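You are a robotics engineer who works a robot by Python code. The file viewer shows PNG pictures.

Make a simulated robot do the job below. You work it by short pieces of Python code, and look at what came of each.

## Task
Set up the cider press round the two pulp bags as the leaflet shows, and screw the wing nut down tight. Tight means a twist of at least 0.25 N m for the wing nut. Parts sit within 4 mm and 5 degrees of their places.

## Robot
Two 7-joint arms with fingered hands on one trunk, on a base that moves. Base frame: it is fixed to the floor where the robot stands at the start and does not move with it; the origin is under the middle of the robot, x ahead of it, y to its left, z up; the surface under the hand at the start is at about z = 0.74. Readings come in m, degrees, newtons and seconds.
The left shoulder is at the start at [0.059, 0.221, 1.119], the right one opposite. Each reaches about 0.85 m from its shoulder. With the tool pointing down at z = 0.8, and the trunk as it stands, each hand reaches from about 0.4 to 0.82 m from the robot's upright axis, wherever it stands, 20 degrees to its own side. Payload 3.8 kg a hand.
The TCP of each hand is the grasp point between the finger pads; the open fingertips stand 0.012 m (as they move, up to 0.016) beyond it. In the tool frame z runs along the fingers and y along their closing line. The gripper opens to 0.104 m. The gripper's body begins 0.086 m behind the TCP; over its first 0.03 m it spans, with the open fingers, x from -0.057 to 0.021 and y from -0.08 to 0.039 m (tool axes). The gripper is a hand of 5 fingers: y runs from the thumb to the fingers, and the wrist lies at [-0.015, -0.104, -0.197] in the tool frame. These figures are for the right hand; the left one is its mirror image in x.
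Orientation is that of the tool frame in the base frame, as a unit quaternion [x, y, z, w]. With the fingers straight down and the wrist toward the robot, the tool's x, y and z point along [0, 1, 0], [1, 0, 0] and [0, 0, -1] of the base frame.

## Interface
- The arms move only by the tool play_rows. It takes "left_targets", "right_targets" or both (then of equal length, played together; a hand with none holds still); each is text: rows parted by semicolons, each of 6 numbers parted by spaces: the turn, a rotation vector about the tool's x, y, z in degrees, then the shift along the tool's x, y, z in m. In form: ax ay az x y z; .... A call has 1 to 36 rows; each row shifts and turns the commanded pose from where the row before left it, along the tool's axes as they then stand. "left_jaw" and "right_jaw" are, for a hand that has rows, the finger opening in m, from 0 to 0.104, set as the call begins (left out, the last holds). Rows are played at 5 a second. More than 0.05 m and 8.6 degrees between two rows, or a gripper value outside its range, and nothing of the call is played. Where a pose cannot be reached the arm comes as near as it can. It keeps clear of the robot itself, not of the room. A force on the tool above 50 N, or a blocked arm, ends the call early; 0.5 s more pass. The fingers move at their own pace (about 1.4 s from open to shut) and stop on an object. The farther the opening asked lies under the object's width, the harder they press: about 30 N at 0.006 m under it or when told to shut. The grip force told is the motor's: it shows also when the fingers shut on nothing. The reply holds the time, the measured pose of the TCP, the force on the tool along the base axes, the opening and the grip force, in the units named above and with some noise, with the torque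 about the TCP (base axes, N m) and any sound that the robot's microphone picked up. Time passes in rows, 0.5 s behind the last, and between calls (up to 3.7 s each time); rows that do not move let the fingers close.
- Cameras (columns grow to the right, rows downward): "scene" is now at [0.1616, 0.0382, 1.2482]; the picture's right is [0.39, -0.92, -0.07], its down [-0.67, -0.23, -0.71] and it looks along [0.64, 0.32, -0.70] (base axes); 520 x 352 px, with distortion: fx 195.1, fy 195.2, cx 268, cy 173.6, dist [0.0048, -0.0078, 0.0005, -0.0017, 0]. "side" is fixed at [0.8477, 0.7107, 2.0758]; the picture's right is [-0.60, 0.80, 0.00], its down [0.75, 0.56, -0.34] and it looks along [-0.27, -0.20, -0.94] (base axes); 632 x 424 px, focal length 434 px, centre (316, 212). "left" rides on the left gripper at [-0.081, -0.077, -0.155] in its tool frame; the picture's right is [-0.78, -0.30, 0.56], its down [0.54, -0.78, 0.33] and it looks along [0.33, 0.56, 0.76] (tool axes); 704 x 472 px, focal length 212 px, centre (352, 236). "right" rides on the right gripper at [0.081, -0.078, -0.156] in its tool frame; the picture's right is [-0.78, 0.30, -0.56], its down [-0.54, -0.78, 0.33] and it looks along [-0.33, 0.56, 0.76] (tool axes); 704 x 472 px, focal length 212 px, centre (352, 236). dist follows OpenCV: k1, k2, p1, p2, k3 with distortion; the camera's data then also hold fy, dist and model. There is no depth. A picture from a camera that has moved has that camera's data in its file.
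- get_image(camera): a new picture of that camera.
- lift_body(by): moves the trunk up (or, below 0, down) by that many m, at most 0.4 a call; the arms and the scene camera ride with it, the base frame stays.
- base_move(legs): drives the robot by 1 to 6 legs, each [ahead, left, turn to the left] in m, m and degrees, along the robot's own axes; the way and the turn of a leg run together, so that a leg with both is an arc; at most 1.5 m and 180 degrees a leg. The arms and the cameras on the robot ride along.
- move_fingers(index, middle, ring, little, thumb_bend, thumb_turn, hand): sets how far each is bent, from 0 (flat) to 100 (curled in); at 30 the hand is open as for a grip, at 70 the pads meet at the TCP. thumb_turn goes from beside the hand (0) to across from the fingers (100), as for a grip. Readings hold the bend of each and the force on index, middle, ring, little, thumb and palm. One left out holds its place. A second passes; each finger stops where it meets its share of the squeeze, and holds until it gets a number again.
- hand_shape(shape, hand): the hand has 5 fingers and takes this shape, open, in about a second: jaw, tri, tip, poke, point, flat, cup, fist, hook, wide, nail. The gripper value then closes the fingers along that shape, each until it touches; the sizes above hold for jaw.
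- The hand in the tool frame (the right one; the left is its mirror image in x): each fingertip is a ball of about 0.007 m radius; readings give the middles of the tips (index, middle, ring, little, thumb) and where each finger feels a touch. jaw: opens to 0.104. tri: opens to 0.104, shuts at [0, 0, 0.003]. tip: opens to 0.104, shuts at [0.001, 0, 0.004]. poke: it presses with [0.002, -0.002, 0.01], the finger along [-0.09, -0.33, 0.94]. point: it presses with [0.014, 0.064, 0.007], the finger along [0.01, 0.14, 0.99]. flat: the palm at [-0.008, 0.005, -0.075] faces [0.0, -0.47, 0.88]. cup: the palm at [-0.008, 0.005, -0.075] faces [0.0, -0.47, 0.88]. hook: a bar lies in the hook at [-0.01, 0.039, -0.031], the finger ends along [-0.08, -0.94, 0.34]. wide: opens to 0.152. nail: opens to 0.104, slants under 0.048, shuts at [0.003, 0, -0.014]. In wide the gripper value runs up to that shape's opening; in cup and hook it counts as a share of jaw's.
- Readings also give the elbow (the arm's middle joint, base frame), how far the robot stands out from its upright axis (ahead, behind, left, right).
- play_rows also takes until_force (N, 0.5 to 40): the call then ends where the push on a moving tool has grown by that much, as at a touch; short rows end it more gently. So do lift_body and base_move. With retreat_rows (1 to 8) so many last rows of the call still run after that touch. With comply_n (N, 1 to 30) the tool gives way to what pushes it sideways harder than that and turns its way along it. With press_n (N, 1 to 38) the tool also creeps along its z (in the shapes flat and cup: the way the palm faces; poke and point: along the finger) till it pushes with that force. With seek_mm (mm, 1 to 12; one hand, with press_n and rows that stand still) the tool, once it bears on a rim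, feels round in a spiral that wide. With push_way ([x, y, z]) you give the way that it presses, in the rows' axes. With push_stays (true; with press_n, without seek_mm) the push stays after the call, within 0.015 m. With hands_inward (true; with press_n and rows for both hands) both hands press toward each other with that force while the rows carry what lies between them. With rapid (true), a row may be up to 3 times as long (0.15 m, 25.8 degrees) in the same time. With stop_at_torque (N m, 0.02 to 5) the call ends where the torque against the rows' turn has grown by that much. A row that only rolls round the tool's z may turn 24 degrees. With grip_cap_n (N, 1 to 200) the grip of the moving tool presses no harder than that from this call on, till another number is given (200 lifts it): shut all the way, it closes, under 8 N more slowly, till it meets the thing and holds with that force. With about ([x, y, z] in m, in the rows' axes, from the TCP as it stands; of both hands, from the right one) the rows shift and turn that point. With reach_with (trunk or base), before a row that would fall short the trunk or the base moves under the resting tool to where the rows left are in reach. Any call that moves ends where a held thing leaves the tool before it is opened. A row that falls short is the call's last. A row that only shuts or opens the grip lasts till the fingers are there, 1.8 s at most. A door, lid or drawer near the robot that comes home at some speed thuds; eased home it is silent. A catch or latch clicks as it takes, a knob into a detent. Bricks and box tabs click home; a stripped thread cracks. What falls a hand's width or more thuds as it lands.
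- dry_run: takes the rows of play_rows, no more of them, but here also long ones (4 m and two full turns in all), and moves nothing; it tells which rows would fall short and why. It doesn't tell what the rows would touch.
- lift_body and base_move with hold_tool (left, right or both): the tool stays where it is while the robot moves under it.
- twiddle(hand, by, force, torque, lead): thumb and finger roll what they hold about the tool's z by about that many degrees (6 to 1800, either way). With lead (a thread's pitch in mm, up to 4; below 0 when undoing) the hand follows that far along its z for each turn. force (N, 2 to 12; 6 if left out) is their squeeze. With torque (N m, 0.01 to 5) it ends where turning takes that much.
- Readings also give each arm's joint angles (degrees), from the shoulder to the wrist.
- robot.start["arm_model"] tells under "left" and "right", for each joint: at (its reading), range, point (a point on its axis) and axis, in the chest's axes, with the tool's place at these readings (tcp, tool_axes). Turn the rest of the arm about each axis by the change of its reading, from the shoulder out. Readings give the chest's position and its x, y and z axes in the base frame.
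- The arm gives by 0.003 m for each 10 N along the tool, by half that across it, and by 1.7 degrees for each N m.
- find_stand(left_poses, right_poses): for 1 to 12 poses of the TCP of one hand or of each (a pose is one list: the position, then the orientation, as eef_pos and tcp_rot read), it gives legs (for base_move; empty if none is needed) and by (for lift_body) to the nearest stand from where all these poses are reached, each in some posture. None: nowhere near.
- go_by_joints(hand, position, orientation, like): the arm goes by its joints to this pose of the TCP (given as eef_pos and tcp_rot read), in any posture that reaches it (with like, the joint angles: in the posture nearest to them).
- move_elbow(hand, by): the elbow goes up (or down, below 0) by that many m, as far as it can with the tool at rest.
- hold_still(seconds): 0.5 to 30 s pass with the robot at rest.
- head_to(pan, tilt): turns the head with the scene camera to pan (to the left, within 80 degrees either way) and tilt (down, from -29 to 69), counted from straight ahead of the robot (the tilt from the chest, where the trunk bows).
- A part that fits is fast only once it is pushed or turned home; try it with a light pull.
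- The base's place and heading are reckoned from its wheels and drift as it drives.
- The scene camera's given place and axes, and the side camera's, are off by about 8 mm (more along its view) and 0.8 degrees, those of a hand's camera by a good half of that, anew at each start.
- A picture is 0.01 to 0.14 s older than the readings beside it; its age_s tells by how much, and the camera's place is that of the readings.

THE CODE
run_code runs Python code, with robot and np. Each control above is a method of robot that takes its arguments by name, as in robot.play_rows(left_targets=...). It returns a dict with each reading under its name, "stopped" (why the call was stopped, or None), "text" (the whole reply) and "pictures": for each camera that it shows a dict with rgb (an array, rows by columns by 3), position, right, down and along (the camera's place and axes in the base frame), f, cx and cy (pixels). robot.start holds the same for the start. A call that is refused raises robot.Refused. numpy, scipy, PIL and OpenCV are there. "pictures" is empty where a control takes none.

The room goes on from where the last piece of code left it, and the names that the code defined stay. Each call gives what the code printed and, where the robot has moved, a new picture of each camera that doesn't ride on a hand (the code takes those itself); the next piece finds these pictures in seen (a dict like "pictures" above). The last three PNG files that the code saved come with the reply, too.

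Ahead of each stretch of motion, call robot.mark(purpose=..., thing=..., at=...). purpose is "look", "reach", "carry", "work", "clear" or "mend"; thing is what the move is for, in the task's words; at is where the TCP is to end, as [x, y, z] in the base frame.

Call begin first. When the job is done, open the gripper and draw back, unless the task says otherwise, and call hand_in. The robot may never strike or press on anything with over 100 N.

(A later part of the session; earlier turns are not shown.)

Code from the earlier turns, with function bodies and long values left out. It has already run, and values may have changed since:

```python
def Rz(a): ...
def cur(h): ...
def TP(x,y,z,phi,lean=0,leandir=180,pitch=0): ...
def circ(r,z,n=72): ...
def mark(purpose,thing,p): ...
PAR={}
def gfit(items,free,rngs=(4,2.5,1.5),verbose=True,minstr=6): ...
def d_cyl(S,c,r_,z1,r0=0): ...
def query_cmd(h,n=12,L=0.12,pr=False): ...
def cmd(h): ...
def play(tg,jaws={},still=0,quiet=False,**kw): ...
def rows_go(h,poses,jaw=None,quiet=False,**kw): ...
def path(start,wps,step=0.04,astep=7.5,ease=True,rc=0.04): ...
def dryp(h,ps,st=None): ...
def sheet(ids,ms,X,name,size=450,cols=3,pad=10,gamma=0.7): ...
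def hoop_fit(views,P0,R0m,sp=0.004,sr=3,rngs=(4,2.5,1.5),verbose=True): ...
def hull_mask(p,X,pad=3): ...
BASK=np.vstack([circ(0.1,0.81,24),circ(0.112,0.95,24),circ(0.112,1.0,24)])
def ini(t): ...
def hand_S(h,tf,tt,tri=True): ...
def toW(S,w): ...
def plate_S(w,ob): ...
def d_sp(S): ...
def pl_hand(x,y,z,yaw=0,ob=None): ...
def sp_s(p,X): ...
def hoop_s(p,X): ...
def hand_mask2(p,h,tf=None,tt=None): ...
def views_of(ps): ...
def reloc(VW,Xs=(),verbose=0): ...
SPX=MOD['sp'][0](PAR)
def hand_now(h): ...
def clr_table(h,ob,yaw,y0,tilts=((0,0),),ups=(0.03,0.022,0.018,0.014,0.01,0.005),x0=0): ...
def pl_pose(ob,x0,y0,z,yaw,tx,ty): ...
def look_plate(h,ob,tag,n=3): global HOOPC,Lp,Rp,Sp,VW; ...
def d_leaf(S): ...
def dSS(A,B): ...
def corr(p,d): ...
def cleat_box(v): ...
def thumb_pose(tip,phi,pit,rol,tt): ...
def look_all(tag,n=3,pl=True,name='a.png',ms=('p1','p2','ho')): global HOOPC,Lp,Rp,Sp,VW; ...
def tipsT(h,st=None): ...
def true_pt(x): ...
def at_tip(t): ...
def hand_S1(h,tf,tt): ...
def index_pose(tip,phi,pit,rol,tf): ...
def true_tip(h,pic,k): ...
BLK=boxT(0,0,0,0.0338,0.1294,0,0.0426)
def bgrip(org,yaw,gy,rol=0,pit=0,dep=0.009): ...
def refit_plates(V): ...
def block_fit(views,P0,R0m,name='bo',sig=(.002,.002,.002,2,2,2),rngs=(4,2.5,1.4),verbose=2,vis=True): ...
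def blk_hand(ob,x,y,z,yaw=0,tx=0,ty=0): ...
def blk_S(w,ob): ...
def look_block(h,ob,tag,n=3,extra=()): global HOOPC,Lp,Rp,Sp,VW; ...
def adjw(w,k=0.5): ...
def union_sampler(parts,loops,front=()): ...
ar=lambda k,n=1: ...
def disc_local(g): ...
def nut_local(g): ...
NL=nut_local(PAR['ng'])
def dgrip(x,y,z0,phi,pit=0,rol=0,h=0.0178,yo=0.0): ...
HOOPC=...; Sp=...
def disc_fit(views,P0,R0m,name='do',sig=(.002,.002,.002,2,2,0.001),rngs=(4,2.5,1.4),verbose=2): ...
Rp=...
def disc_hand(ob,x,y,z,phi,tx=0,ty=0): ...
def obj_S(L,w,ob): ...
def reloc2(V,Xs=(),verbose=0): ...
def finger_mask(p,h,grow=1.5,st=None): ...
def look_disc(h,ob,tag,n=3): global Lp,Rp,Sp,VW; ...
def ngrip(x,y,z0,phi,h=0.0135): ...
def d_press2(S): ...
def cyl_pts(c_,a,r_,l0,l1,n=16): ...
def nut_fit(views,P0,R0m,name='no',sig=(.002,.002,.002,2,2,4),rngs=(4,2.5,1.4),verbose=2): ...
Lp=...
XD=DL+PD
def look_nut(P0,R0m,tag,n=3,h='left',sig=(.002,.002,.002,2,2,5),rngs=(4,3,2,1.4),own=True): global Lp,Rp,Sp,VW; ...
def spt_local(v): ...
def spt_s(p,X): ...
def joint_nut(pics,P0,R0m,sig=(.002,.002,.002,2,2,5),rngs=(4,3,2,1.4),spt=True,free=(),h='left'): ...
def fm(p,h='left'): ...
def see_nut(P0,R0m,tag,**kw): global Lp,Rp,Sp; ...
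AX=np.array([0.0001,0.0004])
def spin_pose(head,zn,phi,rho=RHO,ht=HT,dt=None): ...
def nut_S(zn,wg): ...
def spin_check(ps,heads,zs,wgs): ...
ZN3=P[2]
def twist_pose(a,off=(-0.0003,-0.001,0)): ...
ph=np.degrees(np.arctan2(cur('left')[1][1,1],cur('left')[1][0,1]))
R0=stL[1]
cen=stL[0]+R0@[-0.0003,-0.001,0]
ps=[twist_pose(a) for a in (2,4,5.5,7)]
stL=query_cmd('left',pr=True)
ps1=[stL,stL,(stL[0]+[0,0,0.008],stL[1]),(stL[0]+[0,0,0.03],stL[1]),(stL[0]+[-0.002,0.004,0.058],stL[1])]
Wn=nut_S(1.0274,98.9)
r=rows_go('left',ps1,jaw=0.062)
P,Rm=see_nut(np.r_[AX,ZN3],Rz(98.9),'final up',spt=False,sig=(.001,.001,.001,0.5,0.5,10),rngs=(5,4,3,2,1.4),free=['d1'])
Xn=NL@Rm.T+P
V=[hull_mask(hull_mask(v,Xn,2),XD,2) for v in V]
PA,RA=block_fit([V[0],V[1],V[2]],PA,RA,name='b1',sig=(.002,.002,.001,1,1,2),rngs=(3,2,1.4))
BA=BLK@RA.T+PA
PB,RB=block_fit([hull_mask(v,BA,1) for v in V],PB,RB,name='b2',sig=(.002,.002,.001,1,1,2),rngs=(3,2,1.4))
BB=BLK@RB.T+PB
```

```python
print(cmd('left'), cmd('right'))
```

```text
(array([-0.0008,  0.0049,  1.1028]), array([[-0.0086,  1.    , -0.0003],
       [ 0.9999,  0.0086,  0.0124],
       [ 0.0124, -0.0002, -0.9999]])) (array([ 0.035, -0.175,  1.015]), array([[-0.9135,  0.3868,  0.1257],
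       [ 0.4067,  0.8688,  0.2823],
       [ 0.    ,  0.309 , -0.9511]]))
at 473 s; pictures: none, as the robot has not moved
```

```python
gL=TP(0.0,0.20,1.135,-25); mL=TP(-0.001,0.03,1.13,-3)
gR=TP(0.01,-0.26,1.06,66,pitch=18)
psL=path(cmd('left'),[mL,gL],0.04,7.5)
psR=path(cmd('right'),[gR],0.016,7.5)
print(len(psL),len(psR))
n=max(len(psL),len(psR))
psL=psL+[psL[-1]]*(n-len(psL)); psR=psR+[psR[-1]]*(n-len(psR))
for h,ps in (('left',psL),('right',psR)):
    S0=hand_S(h,0.059,0.06)
    for i,(p,R) in enumerate([cmd(h)]+ps):
        S=np.c_[S0[:,:3]@R.T+p,S0[:,3]]
        dn=d_cyl(S,(0,0),0.06,1.065)
        print(h,i,p.round(3),'press %.3f nut %.3f leaf %.3f'%(np.min(d_press2(S)),np.min(dn),d_leaf(S)))
    print(dryp(h,ps))
```

```text
7 8
left 0 [-0.001  0.005  1.103] press 0.058 nut 0.027 leaf 0.346
left 1 [-0.001  0.019  1.118] press 0.069 nut 0.042 leaf 0.360
left 2 [-0.001  0.05   1.127] press 0.082 nut 0.052 leaf 0.384
left 3 [-0.001  0.083  1.132] press 0.097 nut 0.061 leaf 0.408
left 4 [-0.     0.117  1.133] press 0.116 nut 0.074 leaf 0.433
left 5 [-0.     0.152  1.134] press 0.132 nut 0.093 leaf 0.458
left 6 [-0.     0.186  1.135] press 0.146 nut 0.116 leaf 0.485
left 7 [0.    0.2   1.135] press 0.152 nut 0.126 leaf 0.496
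left 8 [0.    0.2   1.135] press 0.152 nut 0.126 leaf 0.496
every row is in reach
right 0 [ 0.035 -0.175  1.015] press 0.045 nut 0.063 leaf 0.213
right 1 [ 0.033 -0.182  1.019] press 0.051 nut 0.069 leaf 0.214
right 2 [ 0.029 -0.194  1.025] press 0.062 nut 0.079 leaf 0.218
right 3 [ 0.026 -0.207  1.032] press 0.073 nut 0.089 leaf 0.222
right 4 [ 0.022 -0.219  1.038] press 0.085 nut 0.100 leaf 0.227
right 5 [ 0.019 -0.231  1.045] press 0.098 nut 0.111 leaf 0.232
right 6 [ 0.015 -0.243  1.051] press 0.110 nut 0.123 leaf 0.238
right 7 [ 0.011 -0.255  1.057] press 0.123 nut 0.134 leaf 0.242
right 8 [ 0.01 -0.26  1.06] press 0.128 nut 0.139 leaf 0.243
every row is in reach
at 473 s; pictures: scene, side
```

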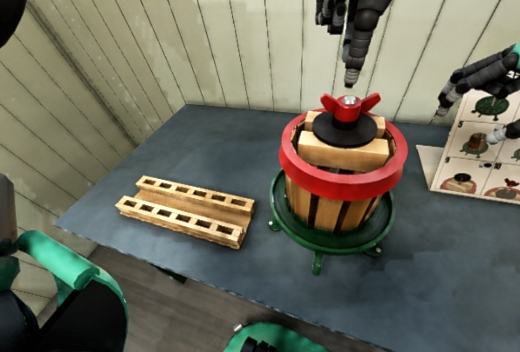

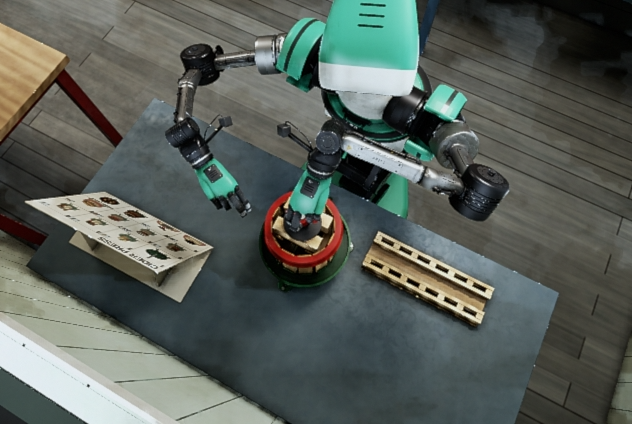

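```python
mark('clear','wing nut',gL[0])
r=play({'left':psL,'right':psR},{'left':0.104,'right':0.104})
print(r['text'][:1500])
from PIL import Image
for c in ('scene','side','left','right'):
    im=robot.get_image(camera=c)['pictures'][c]['rgb']
    if c=='scene': Image.fromarray(im).crop((240,70,440,290)).resize((800,880),Image.LANCZOS).save('fin_scene.png')
    if c=='side': Image.fromarray(im).crop((240,170,380,310)).resize((840,840),Image.LANCZOS).save('fin_side.png')
    if c=='right': Image.fromarray(im).resize((1408,944),Image.LANCZOS).save('fin_right.png')
```

```text
left T [-0.0002  0.1984  1.1364] phi -24.9 z [ 0.003  0.004 -1.   ] F [-0.4  0.5  0.2] M [0.01 0.02 0.01] w 0.0989 g 0.1
   q [142.7, 71.3, -86.6, 112.6, 102.8, -88.4, 25.4] ff [0.0, 0.1, 0.0, 0.0, 0.0, 0.0] bend [30.0, 30.0, 95.0, 96.0, 34.0, 98.0] elbow [-0.266  0.466  1.149]
right T [ 0.0088 -0.2605  1.0607] phi 66.0 z [ 0.127  0.282 -0.951] F [ 0.5 -0.3  0.9] M [ 0.02 -0.01  0.  ] w 0.0948 g 0.0
   q [86.2, 68.5, -45.1, 101.2, 122.9, -75.1, -36.1] ff [0.0, 0.1, 0.0, 0.1, 0.0, 0.0] bend [32.0, 30.0, 95.0, 96.0, 34.0, 97.0] elbow [-0.313 -0.507  1.055]
t 474.9 | left joints allow a turn about the tool's z of: [100.0, -100.0] / right joints allow a turn about the tool's z of: [220.0, -120.0]
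   err mm [-0.2 -1.6  1.4] deg [ 0.21 -0.15  0.06]
   err mm [-1.2 -0.5  0.7] deg [-0.02 -0.06 -0.02]
time_s: 474.9
left_eef_pos: [0.5579, 0.6593, 1.1364]
left_tcp_rot: [0.798, 0.602, 0.002, -0.001]
left_contact_force: [-0.5, 0.4, 0.2]
left_moment: [0.01, 0.02, 0.01]
left_gripper_width: 0.0989
left_grip_force: 0.1
left_shape: tri
left_bend: [30.0, 30.0, 95.0, 96.0, 34.0, 98.0]
left_finger forces: [0.0, 0.1, 0.0, 0.0, 0.0, 0.0]
left_fingertips: [[-0.0089, 0.0575, 0.0032], [0.0084, 0.0593, 0.0047], [0.0252, -0.0072, -0.0548], [0.036, -0.0083, -0.0622], [0.0004, -0.0589, 0.0019]]
left_joint angles: [142.7, 71.3, -86.6, 112.6, 102.8, -88.4, 25.4]
left_elbow: [0.253, 0.8824, 1.1493]
right_eef_pos: [0.6386, 0.2075, 1.0607]
right_tcp_rot: [0.129, 0.979, 0.155, 0.021]
right_contact_force: [0.5, -0.2, 0.9]
right_moment: [0.02, -0.01, 0.0]
right_gripper_width: 0.0948
right_grip_force: 0.0
right_shape: tri
right_bend: [32.0, 30.0, 95.0, 96.0, 34.0, 97.0]
right_finger forces: [0.0, 0.1, 0.0, 0.1, 0.0, 0.0]
right_fingertips: [[0.0095, 0.0576, 0.0021], [-0.0088, 0.0593, 0.0042], [-0.0254, -0.0067, -0.0561], [-0.0357, -0.008, -0.0623], [0.0, -0.0598, 0.0013]]
right_joint angles: [86.2, 68.5, -45.1, 101.2, 122.9, -75.1, -36.1]
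right_elbow: [0.3589, -0.0867, 1.055]
left joints allow a turn about the tool's z of: [100.0, -100.0]
right joints allow a turn about the tool's z of: [220.0, -120.0]
trunk travel left (down, up): [-0.16, 0.296]
robot x, y, heading: [0.1222, 0.3846, 4.3]
stands out: [0.56, 0.378, 0.556, 0.558]
chest position: [0.158, 0.3853, 1.0818]
chest axes: [[0.9707, 0.0698, -0.229
at 477 s; pictures: scene, side, fin_scene.png, fin_side.png, fin_right.png
```

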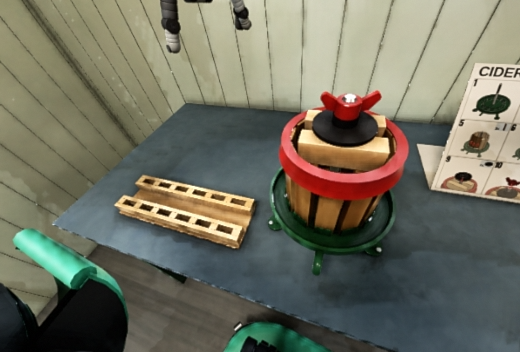

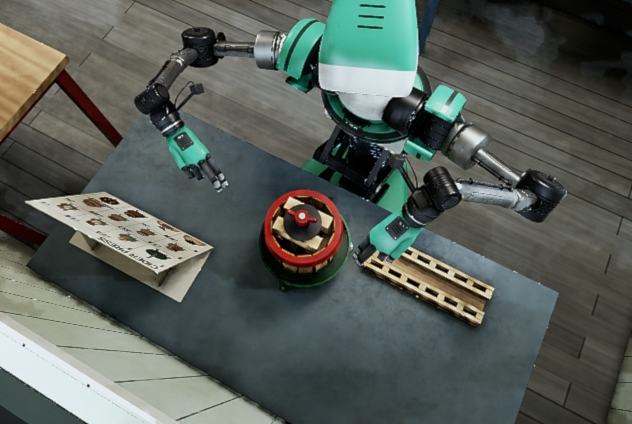

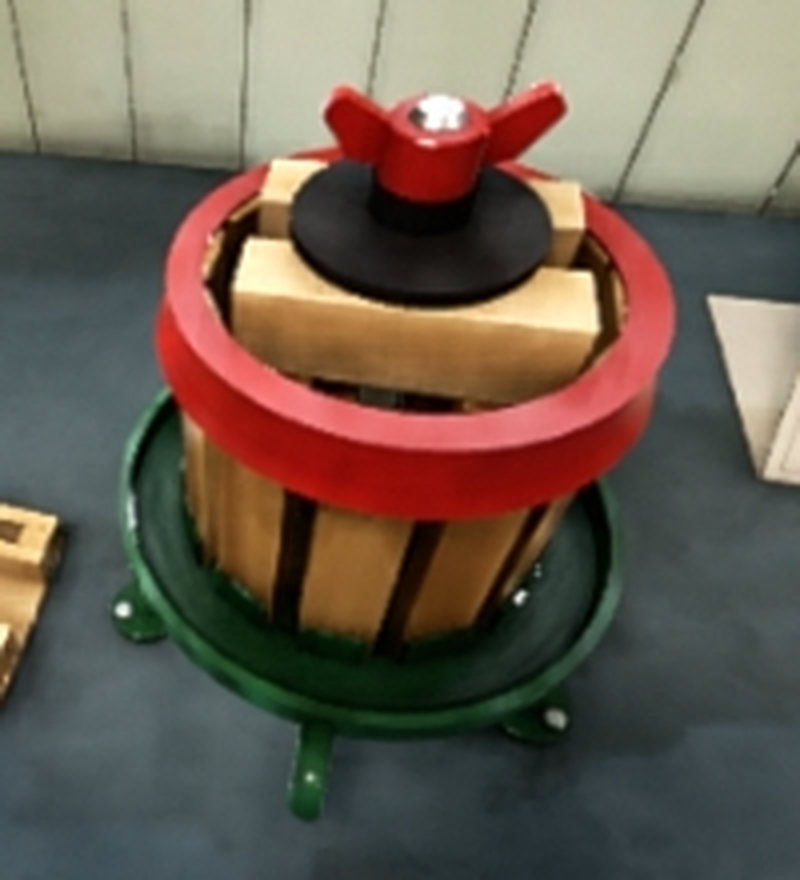

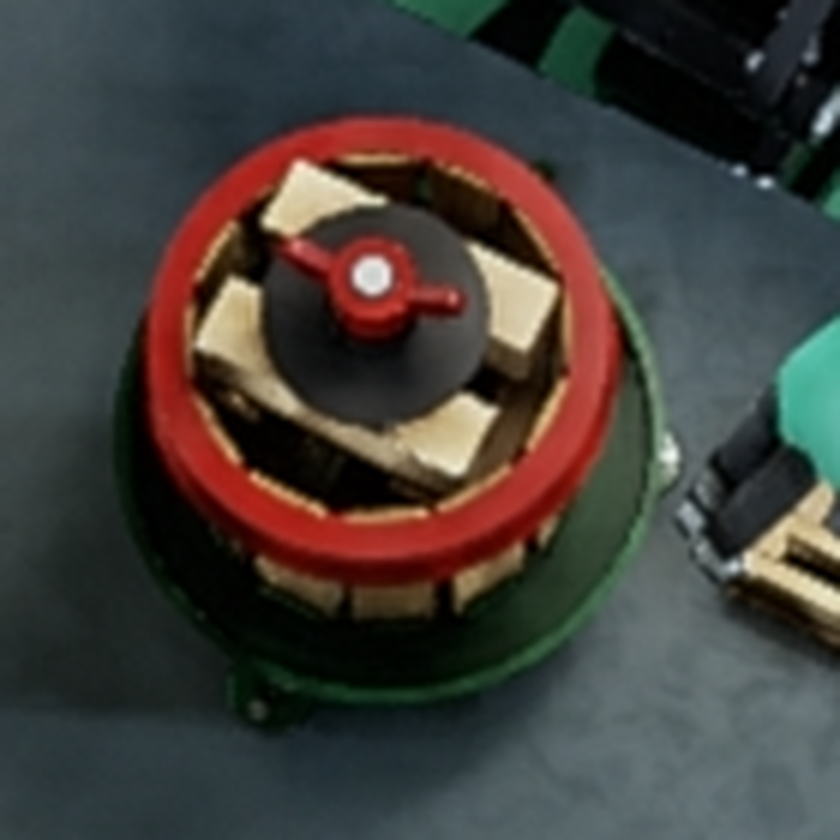

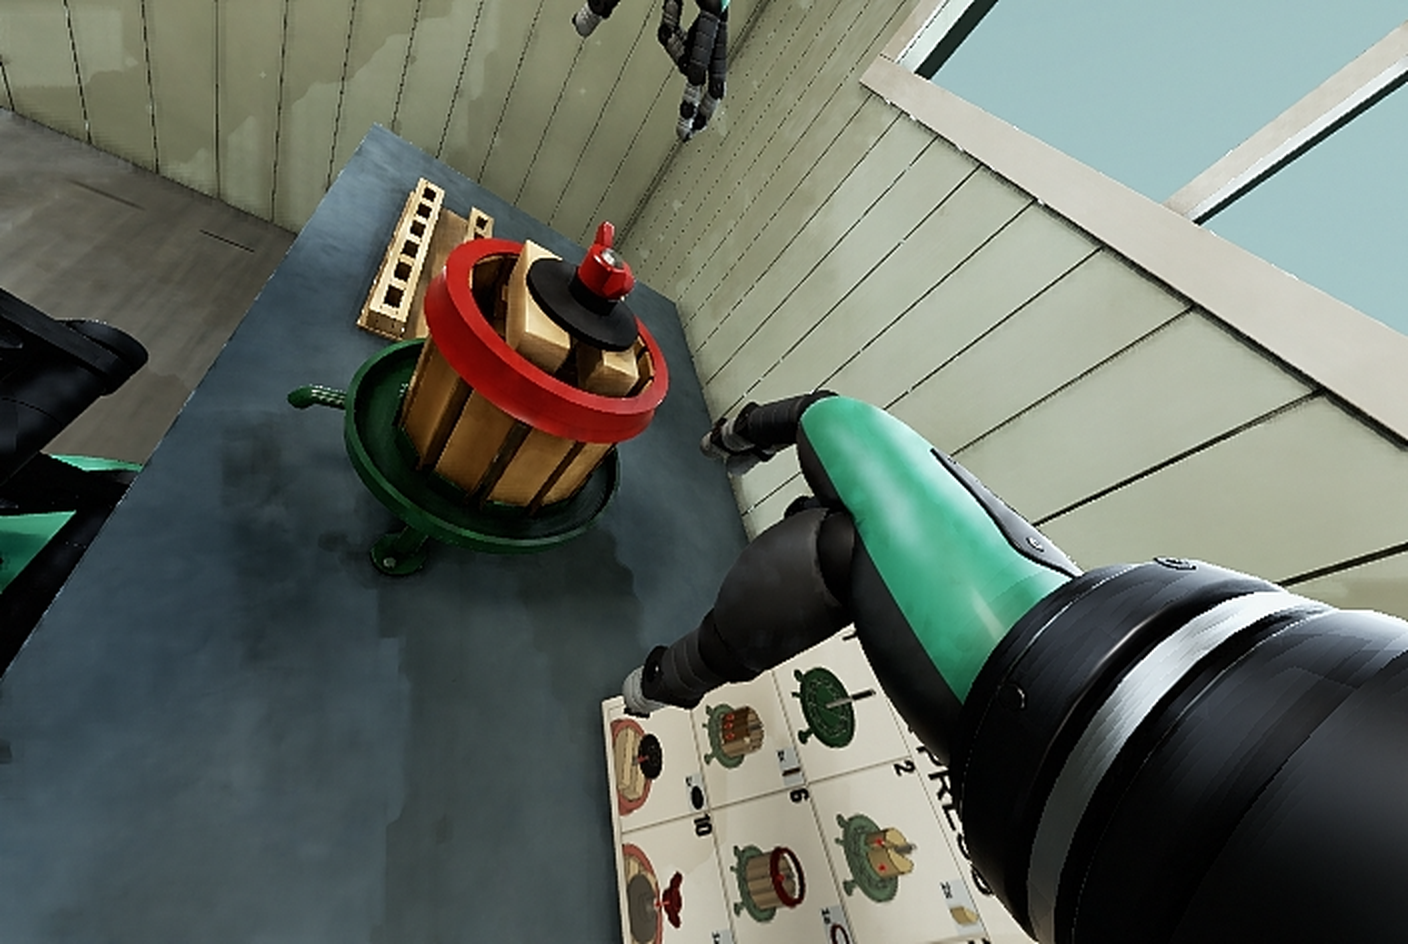

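Request:
hand_in()

```text
Handed in.
```

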